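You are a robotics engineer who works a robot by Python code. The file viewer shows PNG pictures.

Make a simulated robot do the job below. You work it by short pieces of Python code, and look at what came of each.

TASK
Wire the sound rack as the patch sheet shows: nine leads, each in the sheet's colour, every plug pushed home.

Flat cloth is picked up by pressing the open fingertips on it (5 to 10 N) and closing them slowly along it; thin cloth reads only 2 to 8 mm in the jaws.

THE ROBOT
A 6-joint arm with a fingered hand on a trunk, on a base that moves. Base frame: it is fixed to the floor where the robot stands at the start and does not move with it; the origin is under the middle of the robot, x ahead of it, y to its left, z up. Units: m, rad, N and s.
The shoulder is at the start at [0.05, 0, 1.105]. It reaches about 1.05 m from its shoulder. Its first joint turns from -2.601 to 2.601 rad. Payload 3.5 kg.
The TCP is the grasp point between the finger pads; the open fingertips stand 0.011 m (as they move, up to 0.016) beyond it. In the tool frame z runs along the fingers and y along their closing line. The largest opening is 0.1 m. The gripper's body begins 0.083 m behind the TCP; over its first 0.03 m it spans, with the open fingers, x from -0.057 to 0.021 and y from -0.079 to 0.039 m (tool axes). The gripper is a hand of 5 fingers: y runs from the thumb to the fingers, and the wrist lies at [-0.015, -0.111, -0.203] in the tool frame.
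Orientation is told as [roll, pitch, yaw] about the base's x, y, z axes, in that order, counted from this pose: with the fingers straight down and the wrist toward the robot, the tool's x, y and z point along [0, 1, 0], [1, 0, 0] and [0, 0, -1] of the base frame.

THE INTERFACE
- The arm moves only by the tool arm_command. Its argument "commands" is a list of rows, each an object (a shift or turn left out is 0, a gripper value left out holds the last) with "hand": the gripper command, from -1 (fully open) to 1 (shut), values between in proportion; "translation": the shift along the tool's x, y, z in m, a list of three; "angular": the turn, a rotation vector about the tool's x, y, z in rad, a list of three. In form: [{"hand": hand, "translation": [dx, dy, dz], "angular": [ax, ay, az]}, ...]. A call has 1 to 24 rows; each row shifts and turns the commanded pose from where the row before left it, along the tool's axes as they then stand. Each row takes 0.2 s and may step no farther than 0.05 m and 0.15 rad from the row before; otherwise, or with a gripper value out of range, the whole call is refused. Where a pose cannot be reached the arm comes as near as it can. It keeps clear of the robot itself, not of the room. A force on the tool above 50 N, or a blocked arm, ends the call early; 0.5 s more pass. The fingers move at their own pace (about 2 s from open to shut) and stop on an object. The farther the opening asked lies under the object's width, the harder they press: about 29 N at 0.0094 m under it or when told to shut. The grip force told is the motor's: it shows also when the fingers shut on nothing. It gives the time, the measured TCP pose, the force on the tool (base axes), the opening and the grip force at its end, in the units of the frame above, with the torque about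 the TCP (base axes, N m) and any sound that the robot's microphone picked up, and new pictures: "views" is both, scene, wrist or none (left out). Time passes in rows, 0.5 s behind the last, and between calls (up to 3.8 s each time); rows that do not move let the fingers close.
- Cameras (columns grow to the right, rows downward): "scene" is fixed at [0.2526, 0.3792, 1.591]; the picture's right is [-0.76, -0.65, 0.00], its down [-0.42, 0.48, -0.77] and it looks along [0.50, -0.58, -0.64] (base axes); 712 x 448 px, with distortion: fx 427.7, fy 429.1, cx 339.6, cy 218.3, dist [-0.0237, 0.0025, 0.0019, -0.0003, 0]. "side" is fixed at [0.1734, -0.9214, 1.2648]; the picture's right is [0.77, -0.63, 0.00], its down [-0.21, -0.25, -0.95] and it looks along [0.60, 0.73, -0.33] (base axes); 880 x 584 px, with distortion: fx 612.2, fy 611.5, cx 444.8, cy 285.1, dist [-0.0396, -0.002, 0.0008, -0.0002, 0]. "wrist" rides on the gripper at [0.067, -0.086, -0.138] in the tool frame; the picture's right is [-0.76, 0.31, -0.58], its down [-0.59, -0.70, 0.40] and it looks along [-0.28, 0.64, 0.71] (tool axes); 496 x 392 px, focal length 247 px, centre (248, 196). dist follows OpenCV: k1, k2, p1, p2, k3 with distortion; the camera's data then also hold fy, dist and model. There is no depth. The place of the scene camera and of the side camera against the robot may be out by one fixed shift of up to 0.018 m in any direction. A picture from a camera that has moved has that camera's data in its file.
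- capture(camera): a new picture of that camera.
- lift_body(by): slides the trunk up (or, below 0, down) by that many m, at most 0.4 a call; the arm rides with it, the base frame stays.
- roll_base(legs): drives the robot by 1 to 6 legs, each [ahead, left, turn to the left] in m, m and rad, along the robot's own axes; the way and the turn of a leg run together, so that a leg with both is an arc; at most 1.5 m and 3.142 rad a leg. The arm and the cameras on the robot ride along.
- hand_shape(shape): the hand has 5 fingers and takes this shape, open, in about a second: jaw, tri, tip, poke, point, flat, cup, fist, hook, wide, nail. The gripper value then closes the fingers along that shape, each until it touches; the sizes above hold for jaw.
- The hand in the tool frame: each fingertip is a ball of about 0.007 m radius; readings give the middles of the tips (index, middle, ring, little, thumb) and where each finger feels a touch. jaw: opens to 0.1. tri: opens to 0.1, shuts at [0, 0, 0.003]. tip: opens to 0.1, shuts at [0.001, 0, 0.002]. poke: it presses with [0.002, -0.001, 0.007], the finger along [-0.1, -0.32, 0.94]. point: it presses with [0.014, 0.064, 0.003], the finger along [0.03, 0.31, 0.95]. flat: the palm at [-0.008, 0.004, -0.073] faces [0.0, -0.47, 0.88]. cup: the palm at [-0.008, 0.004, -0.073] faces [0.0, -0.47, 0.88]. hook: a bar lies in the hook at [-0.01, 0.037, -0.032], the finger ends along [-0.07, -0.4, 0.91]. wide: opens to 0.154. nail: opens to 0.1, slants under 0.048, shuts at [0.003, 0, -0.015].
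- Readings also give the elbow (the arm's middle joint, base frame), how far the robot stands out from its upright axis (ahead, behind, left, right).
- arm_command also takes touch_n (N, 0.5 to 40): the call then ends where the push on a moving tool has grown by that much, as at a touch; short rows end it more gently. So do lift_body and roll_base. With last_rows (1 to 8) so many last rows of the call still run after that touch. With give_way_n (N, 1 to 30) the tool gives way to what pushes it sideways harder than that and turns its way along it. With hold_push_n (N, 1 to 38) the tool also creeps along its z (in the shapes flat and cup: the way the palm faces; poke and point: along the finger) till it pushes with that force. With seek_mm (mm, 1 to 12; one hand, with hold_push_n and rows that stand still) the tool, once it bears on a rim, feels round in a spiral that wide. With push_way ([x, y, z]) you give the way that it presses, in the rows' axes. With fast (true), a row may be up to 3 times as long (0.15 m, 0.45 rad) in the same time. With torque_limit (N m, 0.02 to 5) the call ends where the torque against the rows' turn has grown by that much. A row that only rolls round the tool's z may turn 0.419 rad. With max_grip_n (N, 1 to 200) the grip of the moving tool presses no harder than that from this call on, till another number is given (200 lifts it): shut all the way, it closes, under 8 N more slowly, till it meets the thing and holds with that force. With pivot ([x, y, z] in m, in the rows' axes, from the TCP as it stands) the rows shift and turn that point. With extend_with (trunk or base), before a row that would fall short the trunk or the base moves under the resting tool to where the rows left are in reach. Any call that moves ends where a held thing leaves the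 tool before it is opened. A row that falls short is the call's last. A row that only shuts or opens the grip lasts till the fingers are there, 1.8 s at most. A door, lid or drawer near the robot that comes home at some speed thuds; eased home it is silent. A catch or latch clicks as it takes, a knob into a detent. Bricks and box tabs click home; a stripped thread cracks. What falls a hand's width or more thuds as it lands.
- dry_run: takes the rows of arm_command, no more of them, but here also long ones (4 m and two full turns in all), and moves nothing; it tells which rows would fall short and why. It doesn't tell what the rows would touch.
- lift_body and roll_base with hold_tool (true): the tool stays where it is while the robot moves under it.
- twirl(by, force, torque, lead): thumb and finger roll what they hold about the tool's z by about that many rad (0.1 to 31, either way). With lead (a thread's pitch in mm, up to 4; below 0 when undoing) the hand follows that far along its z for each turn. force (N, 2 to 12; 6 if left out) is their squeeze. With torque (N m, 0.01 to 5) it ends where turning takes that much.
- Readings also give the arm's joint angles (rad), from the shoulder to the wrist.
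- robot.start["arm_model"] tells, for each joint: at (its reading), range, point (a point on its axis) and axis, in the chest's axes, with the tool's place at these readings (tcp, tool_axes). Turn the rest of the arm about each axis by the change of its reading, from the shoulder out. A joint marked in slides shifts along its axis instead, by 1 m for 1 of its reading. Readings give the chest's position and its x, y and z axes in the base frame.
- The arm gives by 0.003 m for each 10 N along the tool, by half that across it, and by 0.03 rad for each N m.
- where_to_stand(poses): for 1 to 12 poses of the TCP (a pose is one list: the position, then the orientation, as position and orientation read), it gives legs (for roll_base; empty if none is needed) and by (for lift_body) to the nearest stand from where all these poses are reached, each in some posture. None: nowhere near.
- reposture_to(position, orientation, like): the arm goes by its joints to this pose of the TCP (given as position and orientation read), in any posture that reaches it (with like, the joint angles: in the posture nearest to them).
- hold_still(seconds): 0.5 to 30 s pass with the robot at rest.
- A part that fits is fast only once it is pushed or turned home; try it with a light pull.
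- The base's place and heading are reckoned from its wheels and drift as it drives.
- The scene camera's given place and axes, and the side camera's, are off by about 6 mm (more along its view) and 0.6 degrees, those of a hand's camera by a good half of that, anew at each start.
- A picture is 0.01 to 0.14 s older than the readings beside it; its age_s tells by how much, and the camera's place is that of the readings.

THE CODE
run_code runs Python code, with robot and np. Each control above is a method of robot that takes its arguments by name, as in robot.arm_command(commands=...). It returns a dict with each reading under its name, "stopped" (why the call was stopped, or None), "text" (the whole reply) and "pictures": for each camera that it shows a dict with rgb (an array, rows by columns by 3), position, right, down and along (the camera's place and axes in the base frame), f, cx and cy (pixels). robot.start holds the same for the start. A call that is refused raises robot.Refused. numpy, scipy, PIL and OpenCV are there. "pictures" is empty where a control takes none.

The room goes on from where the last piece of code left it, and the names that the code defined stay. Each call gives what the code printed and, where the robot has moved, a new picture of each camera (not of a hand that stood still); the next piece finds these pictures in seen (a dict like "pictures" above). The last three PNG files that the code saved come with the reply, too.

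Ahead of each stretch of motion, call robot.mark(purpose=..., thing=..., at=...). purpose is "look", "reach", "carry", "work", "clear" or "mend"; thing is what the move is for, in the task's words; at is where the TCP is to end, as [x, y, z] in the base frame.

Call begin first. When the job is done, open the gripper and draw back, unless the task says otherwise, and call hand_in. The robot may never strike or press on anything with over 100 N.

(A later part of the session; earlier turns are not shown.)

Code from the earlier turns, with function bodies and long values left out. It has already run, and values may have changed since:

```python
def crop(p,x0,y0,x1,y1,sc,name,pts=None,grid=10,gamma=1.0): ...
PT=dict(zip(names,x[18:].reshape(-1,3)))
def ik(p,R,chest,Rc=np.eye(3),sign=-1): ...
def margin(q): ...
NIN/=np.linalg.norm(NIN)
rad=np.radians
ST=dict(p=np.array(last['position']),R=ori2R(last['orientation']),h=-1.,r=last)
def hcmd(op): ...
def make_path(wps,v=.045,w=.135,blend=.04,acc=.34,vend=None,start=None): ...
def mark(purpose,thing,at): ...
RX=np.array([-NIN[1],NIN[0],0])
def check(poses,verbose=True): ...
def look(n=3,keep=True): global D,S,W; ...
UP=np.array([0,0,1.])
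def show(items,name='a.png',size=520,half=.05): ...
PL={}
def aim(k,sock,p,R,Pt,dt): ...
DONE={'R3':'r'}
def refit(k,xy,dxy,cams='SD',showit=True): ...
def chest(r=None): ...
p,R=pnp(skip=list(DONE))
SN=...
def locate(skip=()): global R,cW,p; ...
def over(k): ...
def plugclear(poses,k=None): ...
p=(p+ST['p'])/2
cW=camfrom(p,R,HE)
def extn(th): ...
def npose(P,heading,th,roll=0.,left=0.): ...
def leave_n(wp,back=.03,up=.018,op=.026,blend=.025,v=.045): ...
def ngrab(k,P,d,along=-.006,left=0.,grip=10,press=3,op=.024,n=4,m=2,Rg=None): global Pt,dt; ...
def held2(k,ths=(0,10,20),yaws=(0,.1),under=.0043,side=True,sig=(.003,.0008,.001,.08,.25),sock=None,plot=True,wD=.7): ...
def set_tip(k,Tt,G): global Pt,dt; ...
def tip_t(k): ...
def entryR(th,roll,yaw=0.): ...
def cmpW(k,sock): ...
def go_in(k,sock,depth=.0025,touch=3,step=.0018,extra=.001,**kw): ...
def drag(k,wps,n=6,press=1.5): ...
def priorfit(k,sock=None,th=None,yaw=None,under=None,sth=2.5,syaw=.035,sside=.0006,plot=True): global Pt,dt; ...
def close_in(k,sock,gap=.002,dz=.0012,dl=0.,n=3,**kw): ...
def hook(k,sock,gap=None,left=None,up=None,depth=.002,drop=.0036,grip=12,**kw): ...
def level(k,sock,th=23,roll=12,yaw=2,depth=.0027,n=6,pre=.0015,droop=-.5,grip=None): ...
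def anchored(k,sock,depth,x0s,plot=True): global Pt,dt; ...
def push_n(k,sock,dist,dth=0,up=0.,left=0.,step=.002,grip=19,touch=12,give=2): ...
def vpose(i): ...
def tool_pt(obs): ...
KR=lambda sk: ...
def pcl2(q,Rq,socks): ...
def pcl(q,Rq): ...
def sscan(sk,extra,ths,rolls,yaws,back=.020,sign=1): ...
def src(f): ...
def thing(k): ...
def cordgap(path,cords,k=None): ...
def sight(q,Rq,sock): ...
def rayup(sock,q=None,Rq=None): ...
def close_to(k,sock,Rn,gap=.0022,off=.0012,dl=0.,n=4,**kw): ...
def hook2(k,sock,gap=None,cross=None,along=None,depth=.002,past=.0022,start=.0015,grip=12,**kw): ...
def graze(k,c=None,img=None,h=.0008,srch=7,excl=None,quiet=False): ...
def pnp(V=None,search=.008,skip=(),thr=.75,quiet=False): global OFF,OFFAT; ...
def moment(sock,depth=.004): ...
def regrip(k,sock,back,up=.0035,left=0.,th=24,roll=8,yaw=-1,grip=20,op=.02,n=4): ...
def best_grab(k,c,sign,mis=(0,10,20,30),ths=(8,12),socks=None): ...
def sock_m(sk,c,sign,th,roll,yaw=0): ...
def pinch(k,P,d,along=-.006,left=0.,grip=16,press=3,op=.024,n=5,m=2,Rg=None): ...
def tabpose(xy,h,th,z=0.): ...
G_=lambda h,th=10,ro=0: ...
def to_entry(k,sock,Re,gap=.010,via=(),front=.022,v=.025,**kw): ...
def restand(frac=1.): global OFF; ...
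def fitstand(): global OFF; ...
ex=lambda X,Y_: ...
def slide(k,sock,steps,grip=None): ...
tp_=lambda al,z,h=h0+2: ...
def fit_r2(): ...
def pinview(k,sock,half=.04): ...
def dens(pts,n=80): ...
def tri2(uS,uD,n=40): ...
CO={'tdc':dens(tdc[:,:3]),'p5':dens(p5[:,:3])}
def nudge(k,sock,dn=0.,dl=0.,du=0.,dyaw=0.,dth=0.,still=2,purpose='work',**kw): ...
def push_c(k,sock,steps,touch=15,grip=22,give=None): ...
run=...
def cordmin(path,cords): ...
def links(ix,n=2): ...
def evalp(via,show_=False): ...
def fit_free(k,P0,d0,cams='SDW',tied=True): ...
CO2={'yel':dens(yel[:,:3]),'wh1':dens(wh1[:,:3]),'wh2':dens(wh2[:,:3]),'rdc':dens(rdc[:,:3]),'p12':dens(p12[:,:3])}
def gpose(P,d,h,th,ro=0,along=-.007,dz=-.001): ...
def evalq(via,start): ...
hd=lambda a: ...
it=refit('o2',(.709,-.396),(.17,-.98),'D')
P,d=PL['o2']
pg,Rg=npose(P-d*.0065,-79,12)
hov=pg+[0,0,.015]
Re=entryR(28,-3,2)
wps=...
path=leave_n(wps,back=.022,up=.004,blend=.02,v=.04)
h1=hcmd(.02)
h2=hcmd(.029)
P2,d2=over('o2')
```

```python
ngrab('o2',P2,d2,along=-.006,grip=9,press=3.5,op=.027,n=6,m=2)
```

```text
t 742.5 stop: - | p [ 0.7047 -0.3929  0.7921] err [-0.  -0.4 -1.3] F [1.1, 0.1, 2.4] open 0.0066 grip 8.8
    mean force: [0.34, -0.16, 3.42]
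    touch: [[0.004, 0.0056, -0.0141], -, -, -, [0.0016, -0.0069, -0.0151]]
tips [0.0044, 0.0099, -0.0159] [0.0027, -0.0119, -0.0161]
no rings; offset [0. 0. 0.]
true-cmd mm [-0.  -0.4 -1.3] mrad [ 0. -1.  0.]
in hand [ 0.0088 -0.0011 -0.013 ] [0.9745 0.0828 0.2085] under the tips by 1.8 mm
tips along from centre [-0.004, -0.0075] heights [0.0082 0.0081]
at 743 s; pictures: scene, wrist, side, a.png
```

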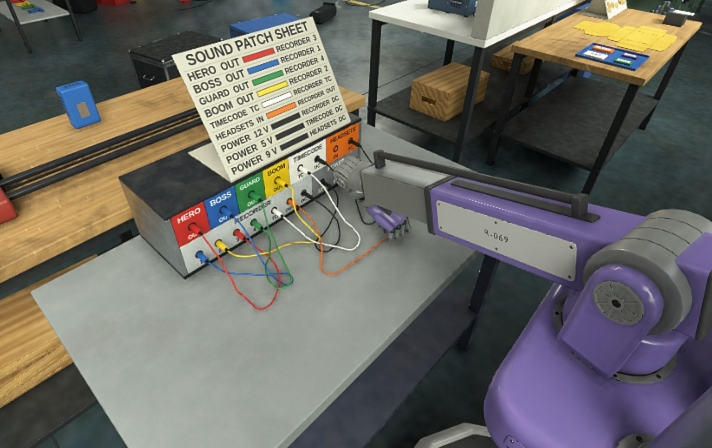

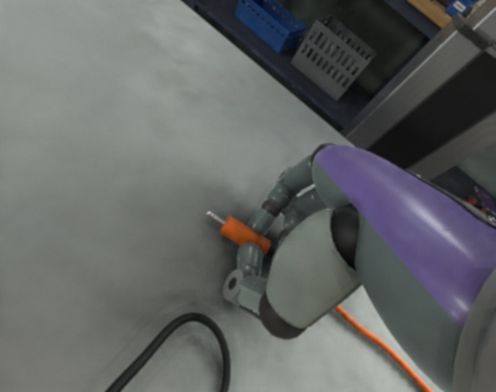

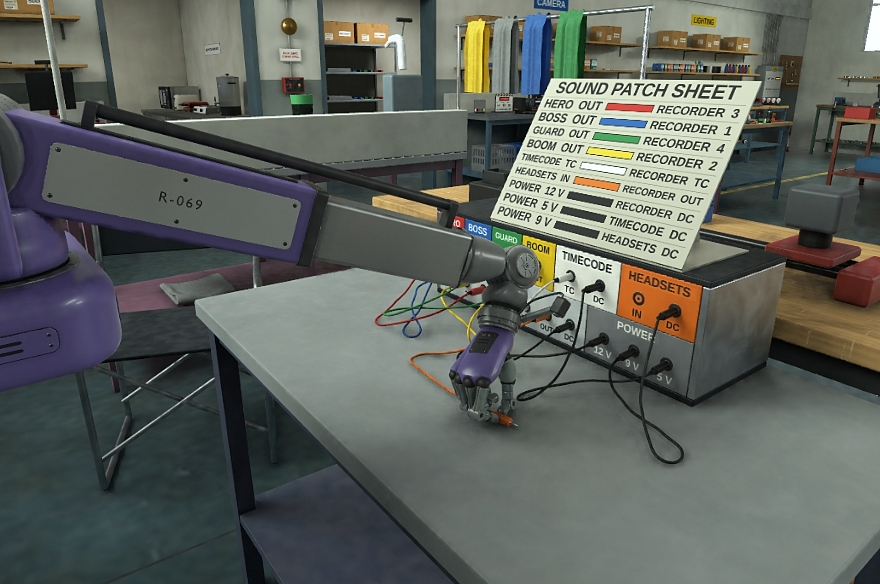

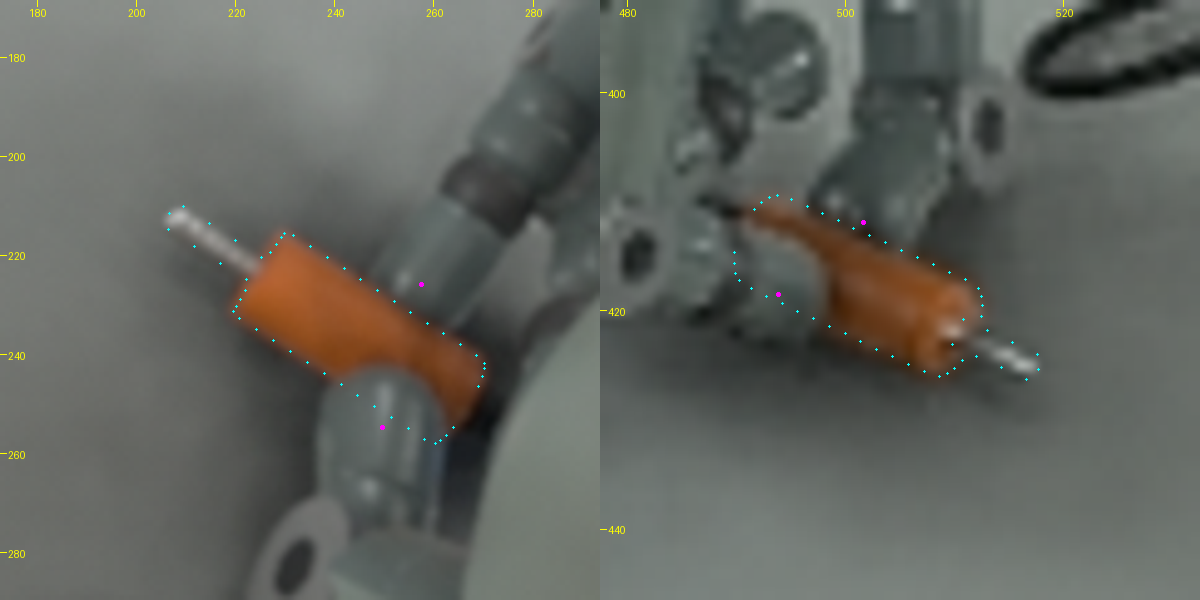

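```python
Re=entryR(21,6,3);pe=PT['HIN']-NIN*.03+UP*.001-Re@tip_t('o2');print(pe)
p0=ST['p'].copy()
lift=[(p0+[0,0,.005],ST['R']),(p0+[0,0,.013],ST['R'])]
rest=make_path([(p0+[.004,-.004,.04],G_(-74,12,0)),(np.array([.745,-.425,.885]),G_(-45,15,2)),(np.array([.82,-.44,.922]),G_(-12,19,5)),(pe,Re)],v=.035,w=.11,blend=.035,acc=.25,start=lift[-1])
path=lift+rest;check(path);plugclear(path,'o2');cordgap(path,{**CO,'wh1':CO2['wh1']},'o2')
print('sight',sight(pe+NIN*.03,Re,'HIN'))
```

```text
[ 0.8957 -0.4337  0.9214]
18 rows; margin 0.206 (joint 6, row 0) max step [0.01 0.02 0.   0.02 0.04 0.07 0.1 ] end [ 0.27  1.44  0.    0.18 -0.51 -1.02  1.6 ] | table 0.008 (0, 12) rack 0.056 (17, 0)
gap to seated plugs 0.024, pin to rack 0.030
[ 0.705 -0.393  0.797]  tdc   19 s12 t[ 16. -28.   1.]  p5   56 s12 t[ -6. -67.  10.]  wh1   56 s26 t[-27. -63.  80.]
[ 0.705 -0.393  0.805]  tdc   19 s12 t[ 14. -28.   9.]  p5   57 s12 t[ -8. -67.  18.]  wh1   62 s26 t[-28. -65.  87.]
[ 0.706 -0.394  0.814]  tdc   21 s12 t[ 13. -26.  17.]  p5   59 s12 t[ -8. -67.  27.]  wh1   68 s25 t[-51. -56.  21.]
[ 0.709 -0.397  0.829]  tdc   28 s12 t[  9. -24.  32.]  p5   65 s12 t[ -9. -65.  42.]  wh1   77 s25 t[-53. -59.  36.]
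[ 0.714 -0.401  0.84 ]  tdc   34 s12 t[  5. -19.  43.]  p5   69 s12 t[-10. -61.  54.]  wh1   85 s13 t[-79. -48.  35.]
[ 0.722 -0.407  0.851]  tdc   42 s12 t[  3. -16.  52.]  p5   74 s12 t[-12. -56.  66.]  wh1   92 s12 t[-84. -60.  18.]
[ 0.73  -0.413  0.863]  tdc   50 s12 t[  8. -20.  59.]  p5   81 s12 t[ -8. -53.  77.]  wh1   98 s12 t[-84. -67.  28.]
[ 0.737 -0.419  0.874]  tdc   57 s12 t[  9. -21.  66.]  p5   88 s12 t[ -5. -50.  88.]  wh1  105 s12 t[-84. -74.  38.]
[ 0.747 -0.424  0.884]  tdc   63 s12 t[  5. -18.  74.]  p5   94 s12 t[  0. -45.  98.]  wh1  112 s12 t[-79. -86.  44.]
[ 0.759 -0.428  0.892]  tdc   67 s12 t[  7. -17.  78.]  p5   98 s12 t[  3. -35. 105.]  wh1  114 s12 t[ -49. -111.   35.]
[ 0.773 -0.431  0.899]  tdc   68 s12 t[ 14. -22.  77.]  p5  100 s12 t[  4. -23. 110.]  wh1  114 s12 t[ -38. -115.   38.]
[ 0.788 -0.434  0.906]  tdc   69 s12 t[ 14. -21.  78.]  p5   99 s30 t[ 20. -15.  99.]  wh1  114 s12 t[ -21. -119.   39.]
[ 0.802 -0.436  0.913]  tdc   68 s12 t[ 22. -26.  74.]  p5   98 s30 t[  8.   1. 102.]  wh1  114 s12 t[ -12. -118.   44.]
[ 0.818 -0.438  0.919]  tdc   65 s12 t[ 22. -26.  70.]  p5   98 s29 t[  3.   9. 106.]  wh1  113 s12 t[  -1. -117.   46.]
[ 0.845 -0.438  0.922]  tdc   54 s12 t[ 14. -24.  60.]  p5   94 s 0 t[ -3.  16. 103.]  wh1  107 s12 t[   1. -112.   43.]
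[ 0.87  -0.436  0.922]  tdc   42 s12 t[  7. -25.  48.]  p5   90 s 0 t[-24.  31.  92.]  wh1  100 s12 t[   0. -108.   35.]
[ 0.887 -0.434  0.922]  tdc   35 s12 t[  2. -27.  39.]  p5   90 s 0 t[-41.  35.  84.]  wh1   97 s12 t[  -4. -106.   31.]
[ 0.896 -0.434  0.921]  tdc   32 s12 t[  0. -28.  35.]  p5   91 s 0 t[-49.  37.  80.]  wh1   96 s12 t[  -6. -105.   29.]
sight (np.float64(79.2), 'TDC')
at 743 s; pictures: none, as the robot has not moved
```

```python
mark('carry',thing('o2')+' to '+SN['HIN'],pe)
r=run(path,1.);print(r['fingertips'][0],r['fingertips'][4])
robot.capture(camera='wrist');locate();Pt,dt=held2('o2',ths=(5,15,25),yaws=(0.04,.12),under=.002,side=True,sock='HIN')
```

```text
t 746.7 stop: - | p [ 0.8964 -0.4339  0.9204] err [ 0.7 -0.2 -1. ] F [0.3, 1.6, 0.7] open 0.0057 grip 4.4
    touch: [[0.0041, 0.0065, -0.0125], -, -, -, [0.0029, -0.0061, -0.0139]]
[0.0041, 0.0097, -0.0145] [0.0028, -0.0108, -0.0149]
pnp ['HIN'] offset [-0.4  0.8 -0.5] [ 0.  -0.1 -0.1] rms px 0.01 bad []
true-cmd mm [ 0.4  0.6 -1.5] mrad [-3.  5.  1.]
-2.787 along -5.7 side -0.5 under 2.2 yaw 0.041 theta_rel 7.0
-2.787 along -5.7 side -0.4 under 2.3 yaw 0.061 theta_rel 8.9
-2.787 along -5.7 side -0.4 under 2.4 yaw 0.061 theta_rel 8.9
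tip: gap 29.6 left 1.5 up 0.8 mm; axis left -0.014 up 0.232
at 747 s; pictures: scene, wrist, side, a.png
```

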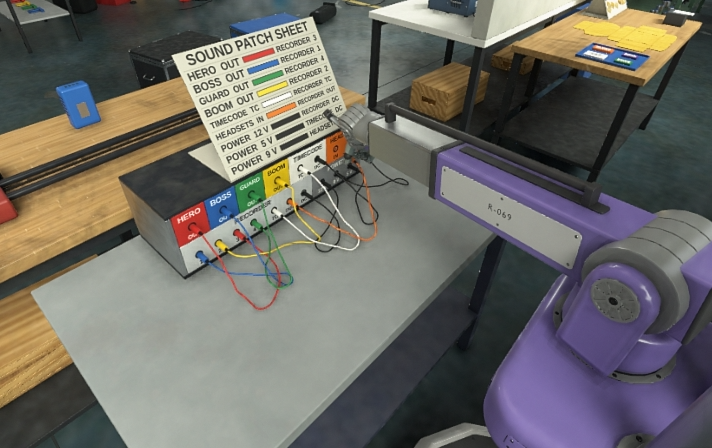

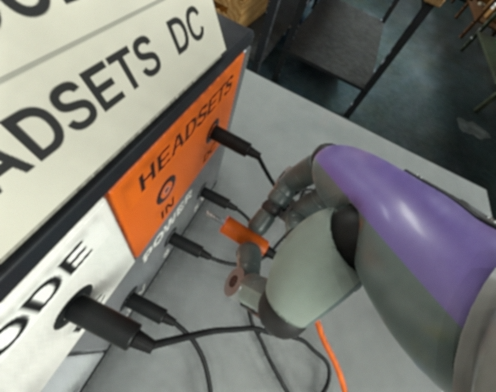

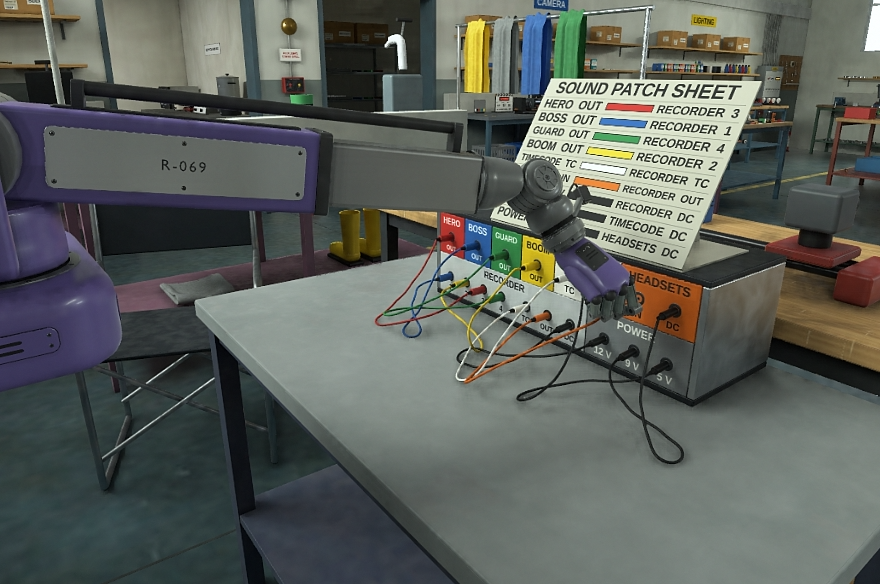

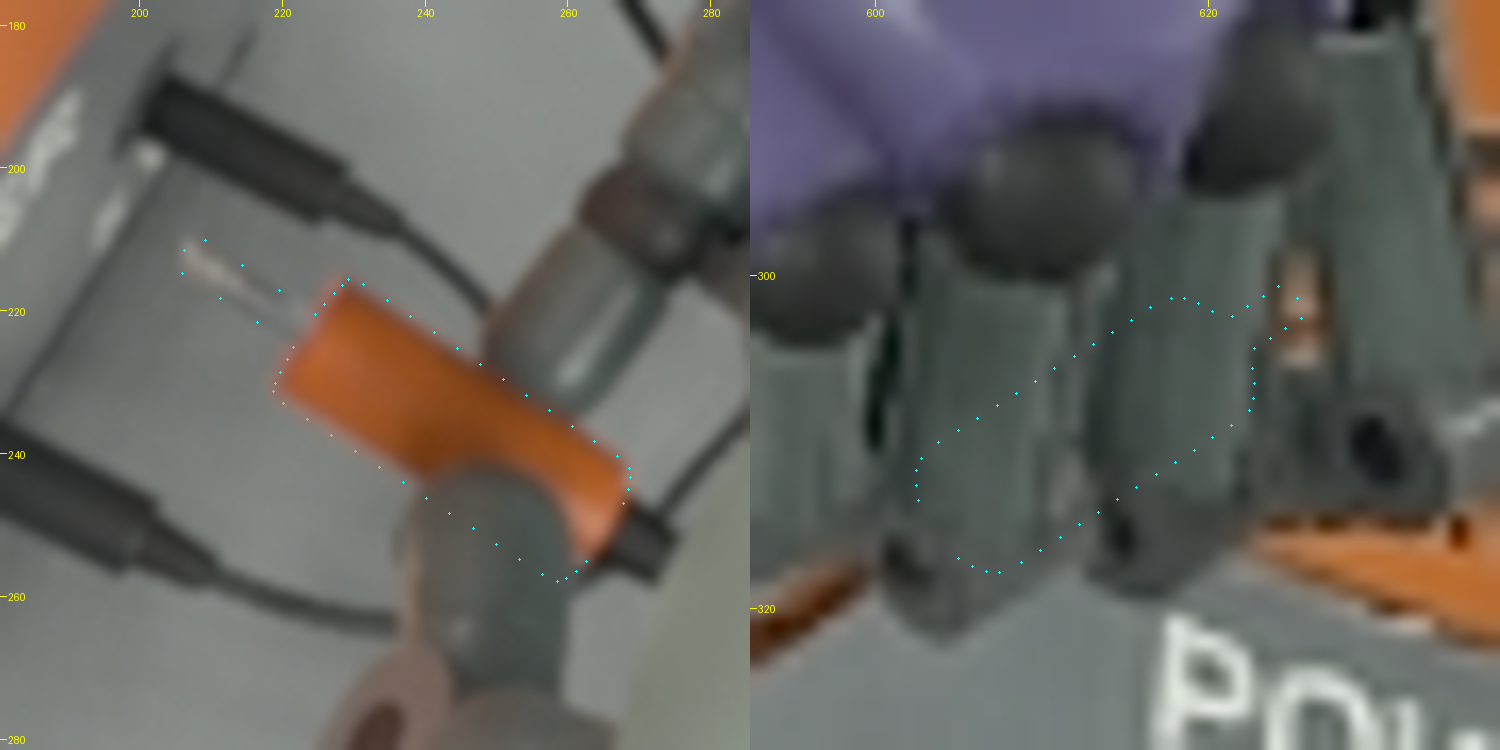

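```python
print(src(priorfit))
th_=rad(9.);y_=.06;dt=np.array([np.cos(th_)*np.sqrt(1-y_*y_),y_,np.sin(th_)*np.sqrt(1-y_*y_)])
close_to('o2','HIN',entryR(20,6,3),gap=.0045,off=.0015,n=4,th=9,under=.0022,sth=2.)
```

```text
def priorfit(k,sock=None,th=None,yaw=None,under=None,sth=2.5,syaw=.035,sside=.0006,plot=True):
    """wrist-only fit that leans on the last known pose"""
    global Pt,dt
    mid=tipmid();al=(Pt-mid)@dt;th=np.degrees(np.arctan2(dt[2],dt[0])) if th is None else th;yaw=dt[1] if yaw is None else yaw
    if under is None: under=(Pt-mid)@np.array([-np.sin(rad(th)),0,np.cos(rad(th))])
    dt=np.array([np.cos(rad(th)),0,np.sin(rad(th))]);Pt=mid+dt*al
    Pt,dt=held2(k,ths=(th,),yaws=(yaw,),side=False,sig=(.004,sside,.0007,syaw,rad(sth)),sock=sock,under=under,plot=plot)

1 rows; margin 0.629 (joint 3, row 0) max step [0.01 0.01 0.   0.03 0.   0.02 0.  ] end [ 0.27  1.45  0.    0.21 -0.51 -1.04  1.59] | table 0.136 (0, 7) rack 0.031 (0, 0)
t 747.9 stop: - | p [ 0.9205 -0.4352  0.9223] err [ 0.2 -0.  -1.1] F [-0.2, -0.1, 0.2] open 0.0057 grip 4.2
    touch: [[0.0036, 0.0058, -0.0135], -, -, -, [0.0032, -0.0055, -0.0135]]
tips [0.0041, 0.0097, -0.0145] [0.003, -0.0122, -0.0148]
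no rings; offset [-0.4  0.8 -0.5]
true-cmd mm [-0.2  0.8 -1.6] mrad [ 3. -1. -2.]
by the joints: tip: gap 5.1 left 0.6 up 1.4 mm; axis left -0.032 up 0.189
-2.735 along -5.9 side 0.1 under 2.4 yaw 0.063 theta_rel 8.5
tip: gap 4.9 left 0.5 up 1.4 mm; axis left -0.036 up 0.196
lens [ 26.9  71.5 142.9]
at 748 s; pictures: scene, wrist, side, a.png
```

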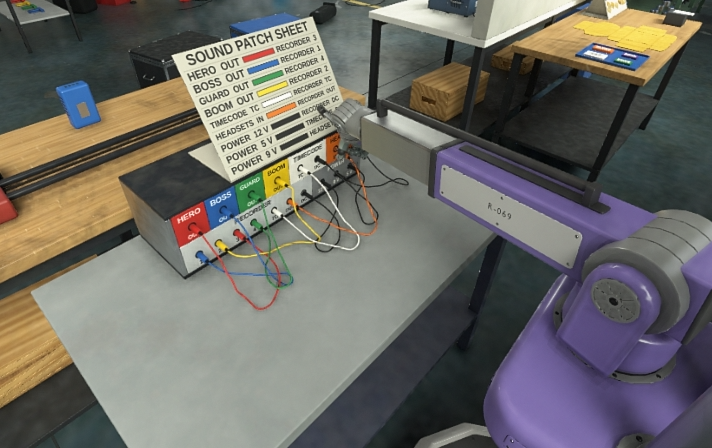

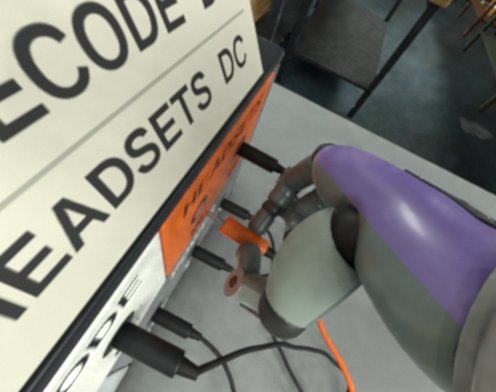

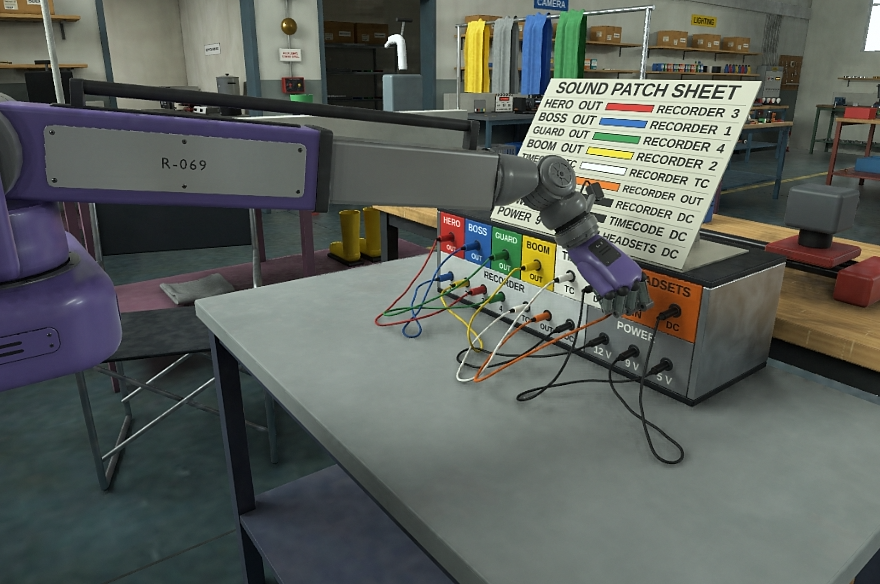

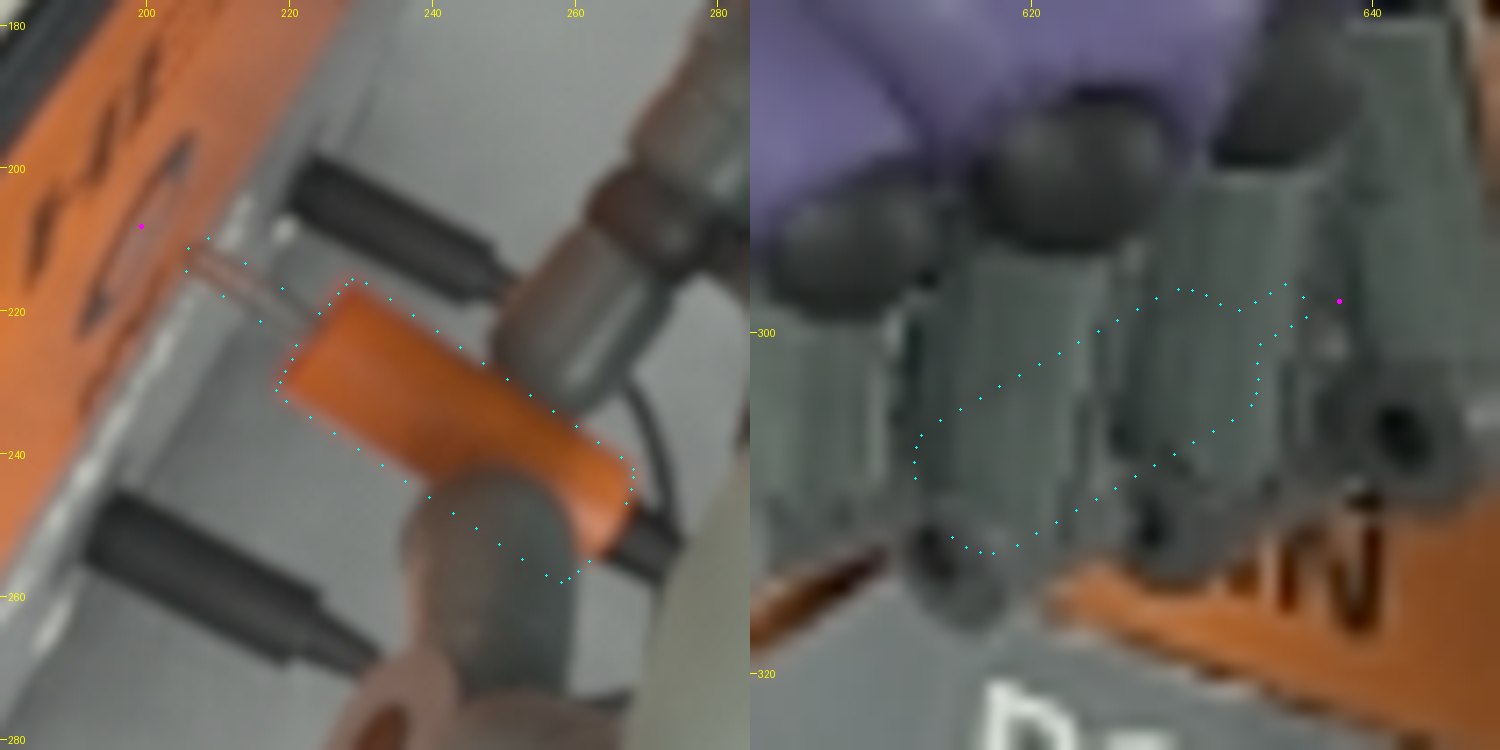

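```python
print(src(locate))
locate();aim('o2','HIN',p,R,Pt,dt);priorfit('o2','HIN',th=9,under=.0023,sth=2.)
u=rayup('HIN');v=np.cross(u,NIN);v*=np.sign(v@RX);print(u,v)
uu=cW.proj(PT['HIN']);ring=[cW.proj(PT['HIN']+.0085*(RX*np.cos(a)+UP*np.sin(a))) for a in np.linspace(0,6.28,16,endpoint=False)]
crop(W,170,180,240,240,16,'b.png',pts=[uu]+ring,gamma=.9)
```

```text
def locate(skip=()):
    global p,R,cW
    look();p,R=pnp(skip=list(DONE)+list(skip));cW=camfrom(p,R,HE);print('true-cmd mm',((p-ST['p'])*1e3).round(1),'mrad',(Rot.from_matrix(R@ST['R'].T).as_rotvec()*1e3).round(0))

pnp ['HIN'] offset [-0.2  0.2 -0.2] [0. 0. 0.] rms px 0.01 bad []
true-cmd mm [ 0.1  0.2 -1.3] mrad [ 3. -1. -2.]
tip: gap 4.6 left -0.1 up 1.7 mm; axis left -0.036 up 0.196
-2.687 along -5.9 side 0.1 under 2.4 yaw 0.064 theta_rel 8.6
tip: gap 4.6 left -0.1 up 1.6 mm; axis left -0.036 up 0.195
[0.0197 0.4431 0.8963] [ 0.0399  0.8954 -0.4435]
at 748 s; pictures: a.png, b.png
```

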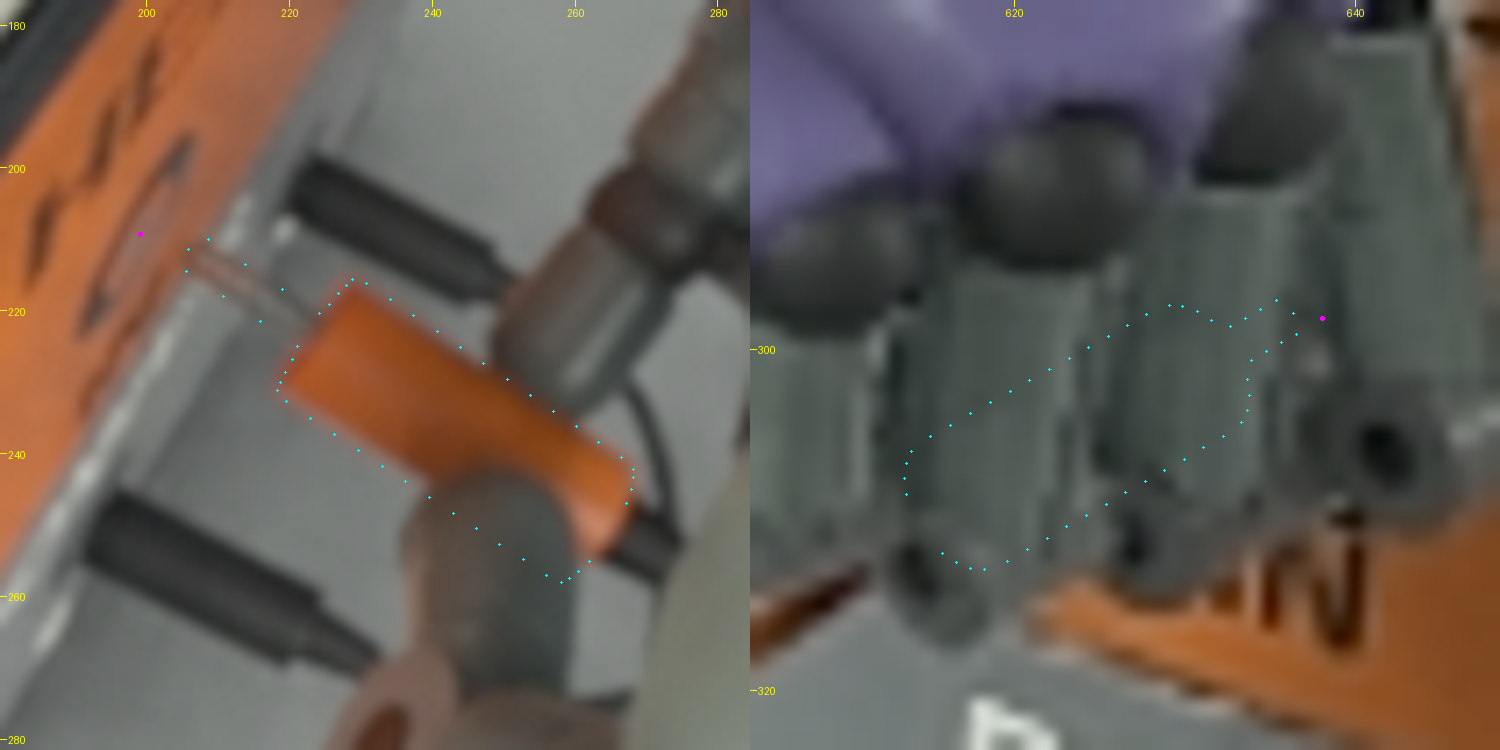

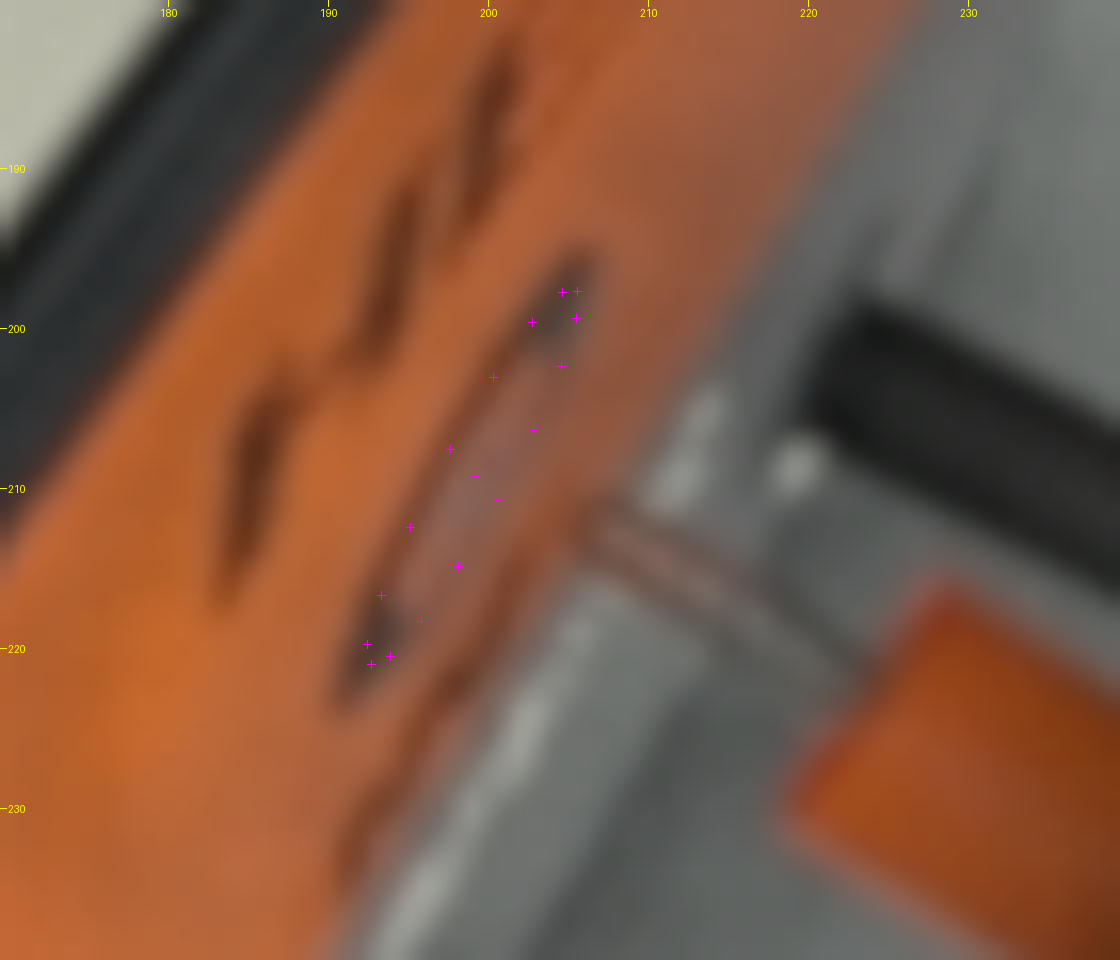

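```python
hook2('o2','HIN',start=.0017,past=.0017,depth=.0022,grip=11,th=9,under=.0023,sth=2.5)
```

```text
gap 4.6 cross -0.8 along 1.4
t 749.3 stop: - | p [ 0.9268 -0.4366  0.9194] err [-0.3 -0.4 -1. ] F [0.0, 0.7, 0.0] open 0.006 grip 4.8
    touch: [[0.0036, 0.0061, -0.0125], -, -, -, [0.0021, -0.0059, -0.0138]]
tips [0.0041, 0.0097, -0.0145] [0.0023, -0.0103, -0.0151] [0.03, 0.01, -0.02]
no rings; offset [-0.2  0.2 -0.2]
true-cmd mm [-0.4 -0.2 -1.2] mrad [ 3. -3. -2.]
by the joints: tip: gap -1.7 left -1.2 up -1.3 mm; axis left -0.036 up 0.197
-2.653 along -5.9 side -0.4 under 2.8 yaw 0.054 theta_rel 8.1
tip: gap -1.4 left -1.3 up -1.3 mm; axis left -0.028 up 0.207
at 749 s; pictures: scene, wrist, side, a.png
```

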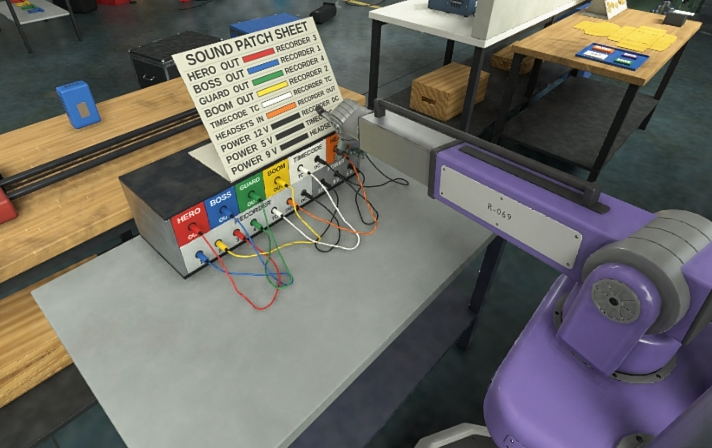

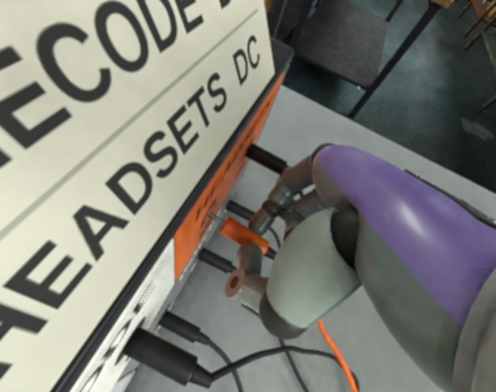

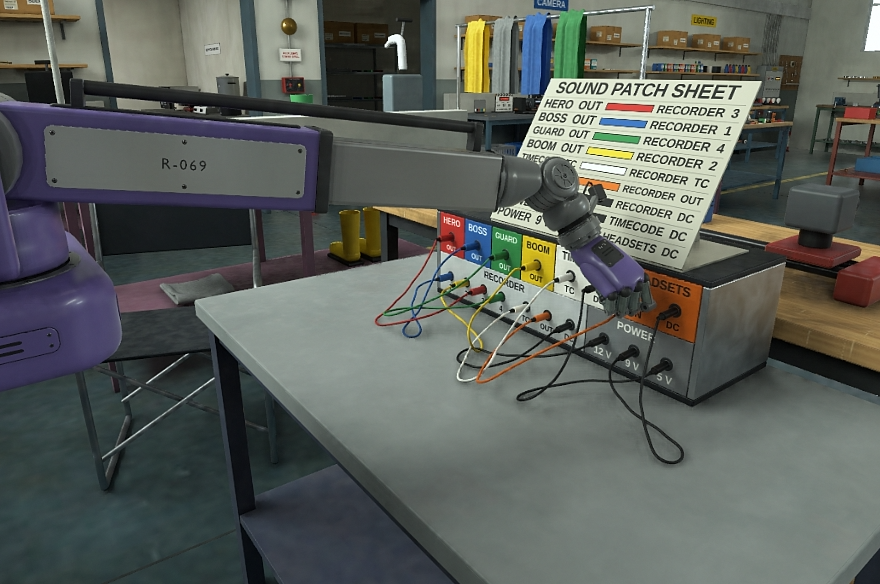

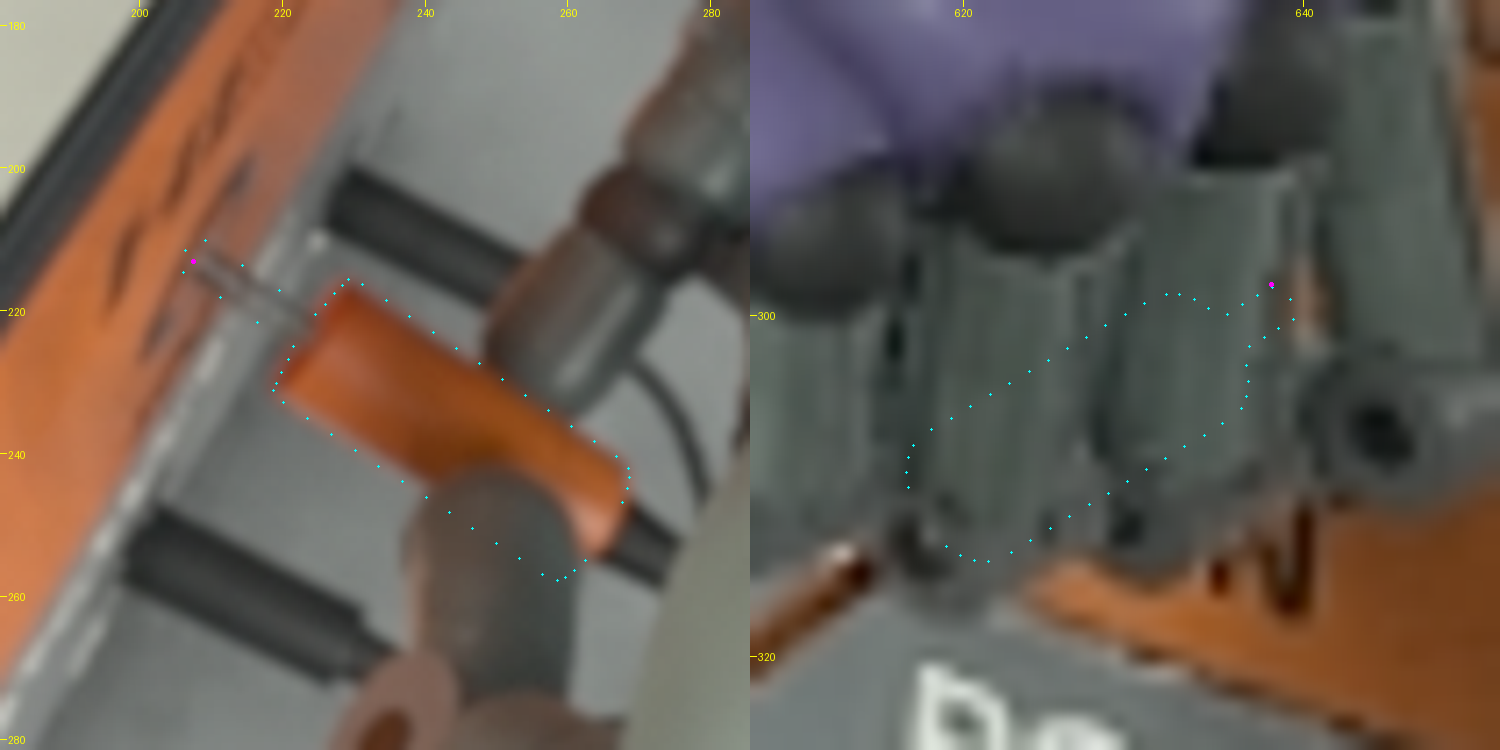

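```python
slide('o2','HIN',[(.8,.2,.3),(1.5,.4,.4)])
```

```text
t 750.0 stop: - | p [ 0.9273 -0.435   0.92  ] err [-1.3  0.7 -0.5] F [-2.1, -1.2, 0.1] open 0.006 grip 4.7
    touch: [[0.0039, 0.0062, -0.0127], -, -, -, [0.0016, -0.0057, -0.0143]]
tips [0.0041, 0.0097, -0.0145] [0.0023, -0.0103, -0.0151]
no rings; offset [-0.2  0.2 -0.2]
true-cmd mm [-1.4  0.9 -0.7] mrad [ 3. -3. -2.]
moved in/along/across [0.4 1.3 1.2]
-2.632 along -5.6 side -0.3 under 3.1 yaw 0.050 theta_rel 7.2
tip: gap -1.5 left 0.3 up -0.6 mm; axis left -0.026 up 0.221
F [-2.1 -1.2  0.1] moment at the socket: pitch 0.045 yaw 0.040
at 750 s; pictures: scene, wrist, side, a.png
```

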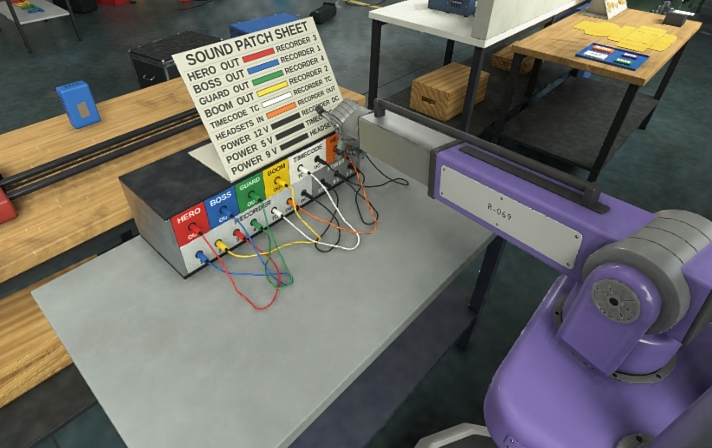

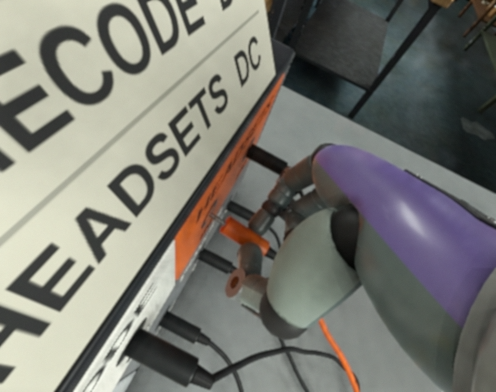

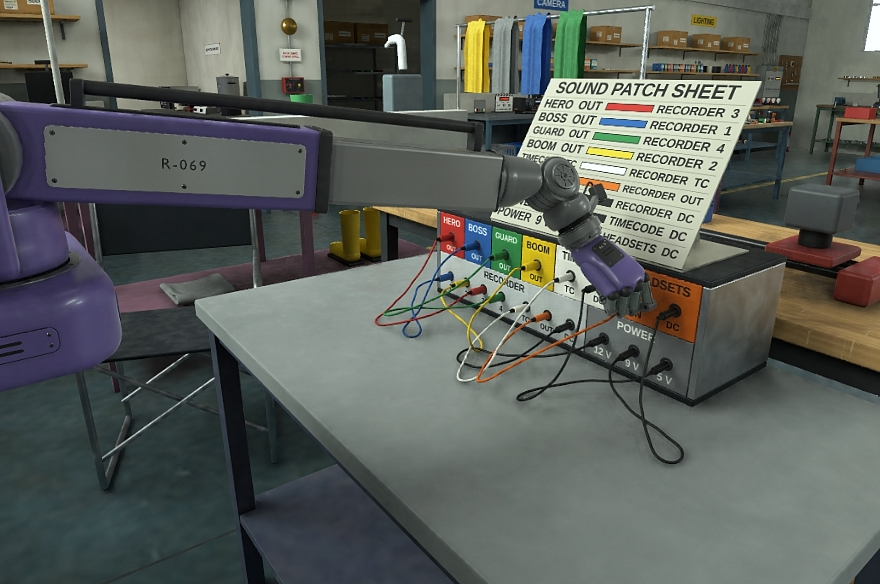

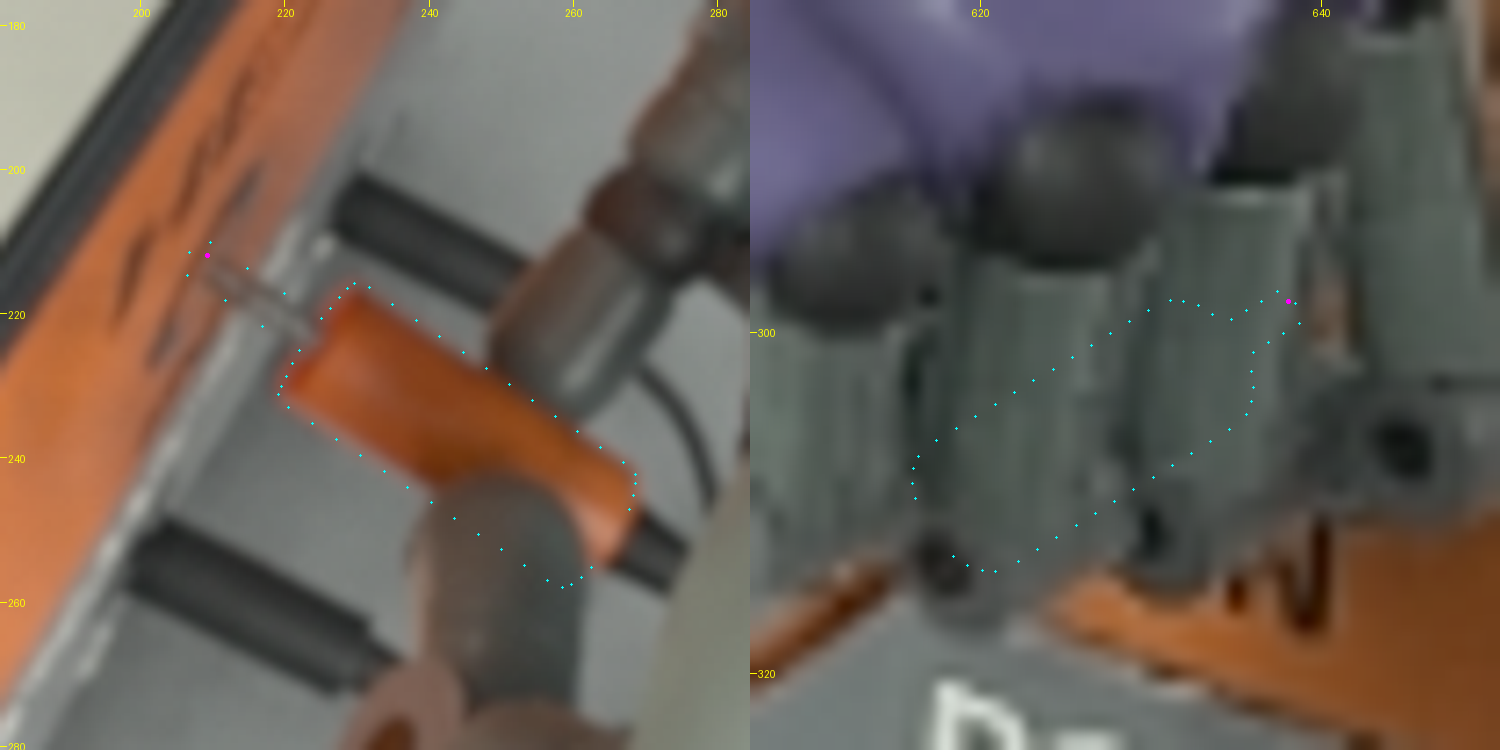

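```python
Q,d=anchored('o2','HIN',.0015,[(0,.2)],plot=False)
Q,d=level('o2','HIN',th=21,roll=6,yaw=2.5,depth=.0045,pre=.0003,grip=12,droop=0);moment('HIN')
```

```text
-2.636 [-0.0003  0.0004 -0.0002 -0.007   0.2745]
droop 15.3; pinch along -5.1 above axis 4.1 mm; theta_rel 4.8 [ 0.008   0.0003 -0.0103] [0.9961 0.026  0.0842]
tip: gap -1.2 left 0.4 up -0.2 mm; axis left -0.007 up 0.265
6 rows; margin 0.585 (joint 3, row 0) max step [0. 0. 0. 0. 0. 0. 0.] end [ 0.26  1.46  0.    0.21 -0.51 -1.04  1.6 ] | table 0.133 (0, 7) rack 0.021 (5, 0)
gap to seated plugs 0.004, pin to rack 9.000
t 751.5 stop: - | p [ 0.9286 -0.436   0.9289] err [-2.1  0.5 -1. ] F [-2.8, -0.2, -0.6] open 0.0047 grip 12.2
    touch: [[0.0029, 0.0064, -0.0136], -, -, -, [0.0028, -0.0064, -0.0132]]
tips [0.0041, 0.0097, -0.0145] [0.0023, -0.0103, -0.0151] [-0.02, -0.04, -0.01]
no rings; offset [-0.2  0.2 -0.2]
true-cmd mm [-2.3  0.7 -1.2] mrad [ 2.  4. -6.]
lens [ 18.3  71.2 149.5]
-2.7 [-0.0016 -0.0002  0.0004  0.0058  0.0555]
-2.7 [-0.0016 -0.0002  0.0004  0.0058  0.0554]
-1.783 [-0.0022 -0.0015  0.0006 -0.0698  0.3226]
droop 3.2; pinch along -5.2 above axis 5.1 mm; theta_rel 17.2 [ 0.0066  0.0005 -0.0084] [0.9548 0.0267 0.2959]
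tip: gap -2.9 left -0.2 up 0.4 mm; axis left 0.006 up 0.055
F [-2.8 -0.2 -0.6] moment at the socket: pitch -0.029 yaw 0.004
at 752 s; pictures: scene, wrist, side, a.png
```

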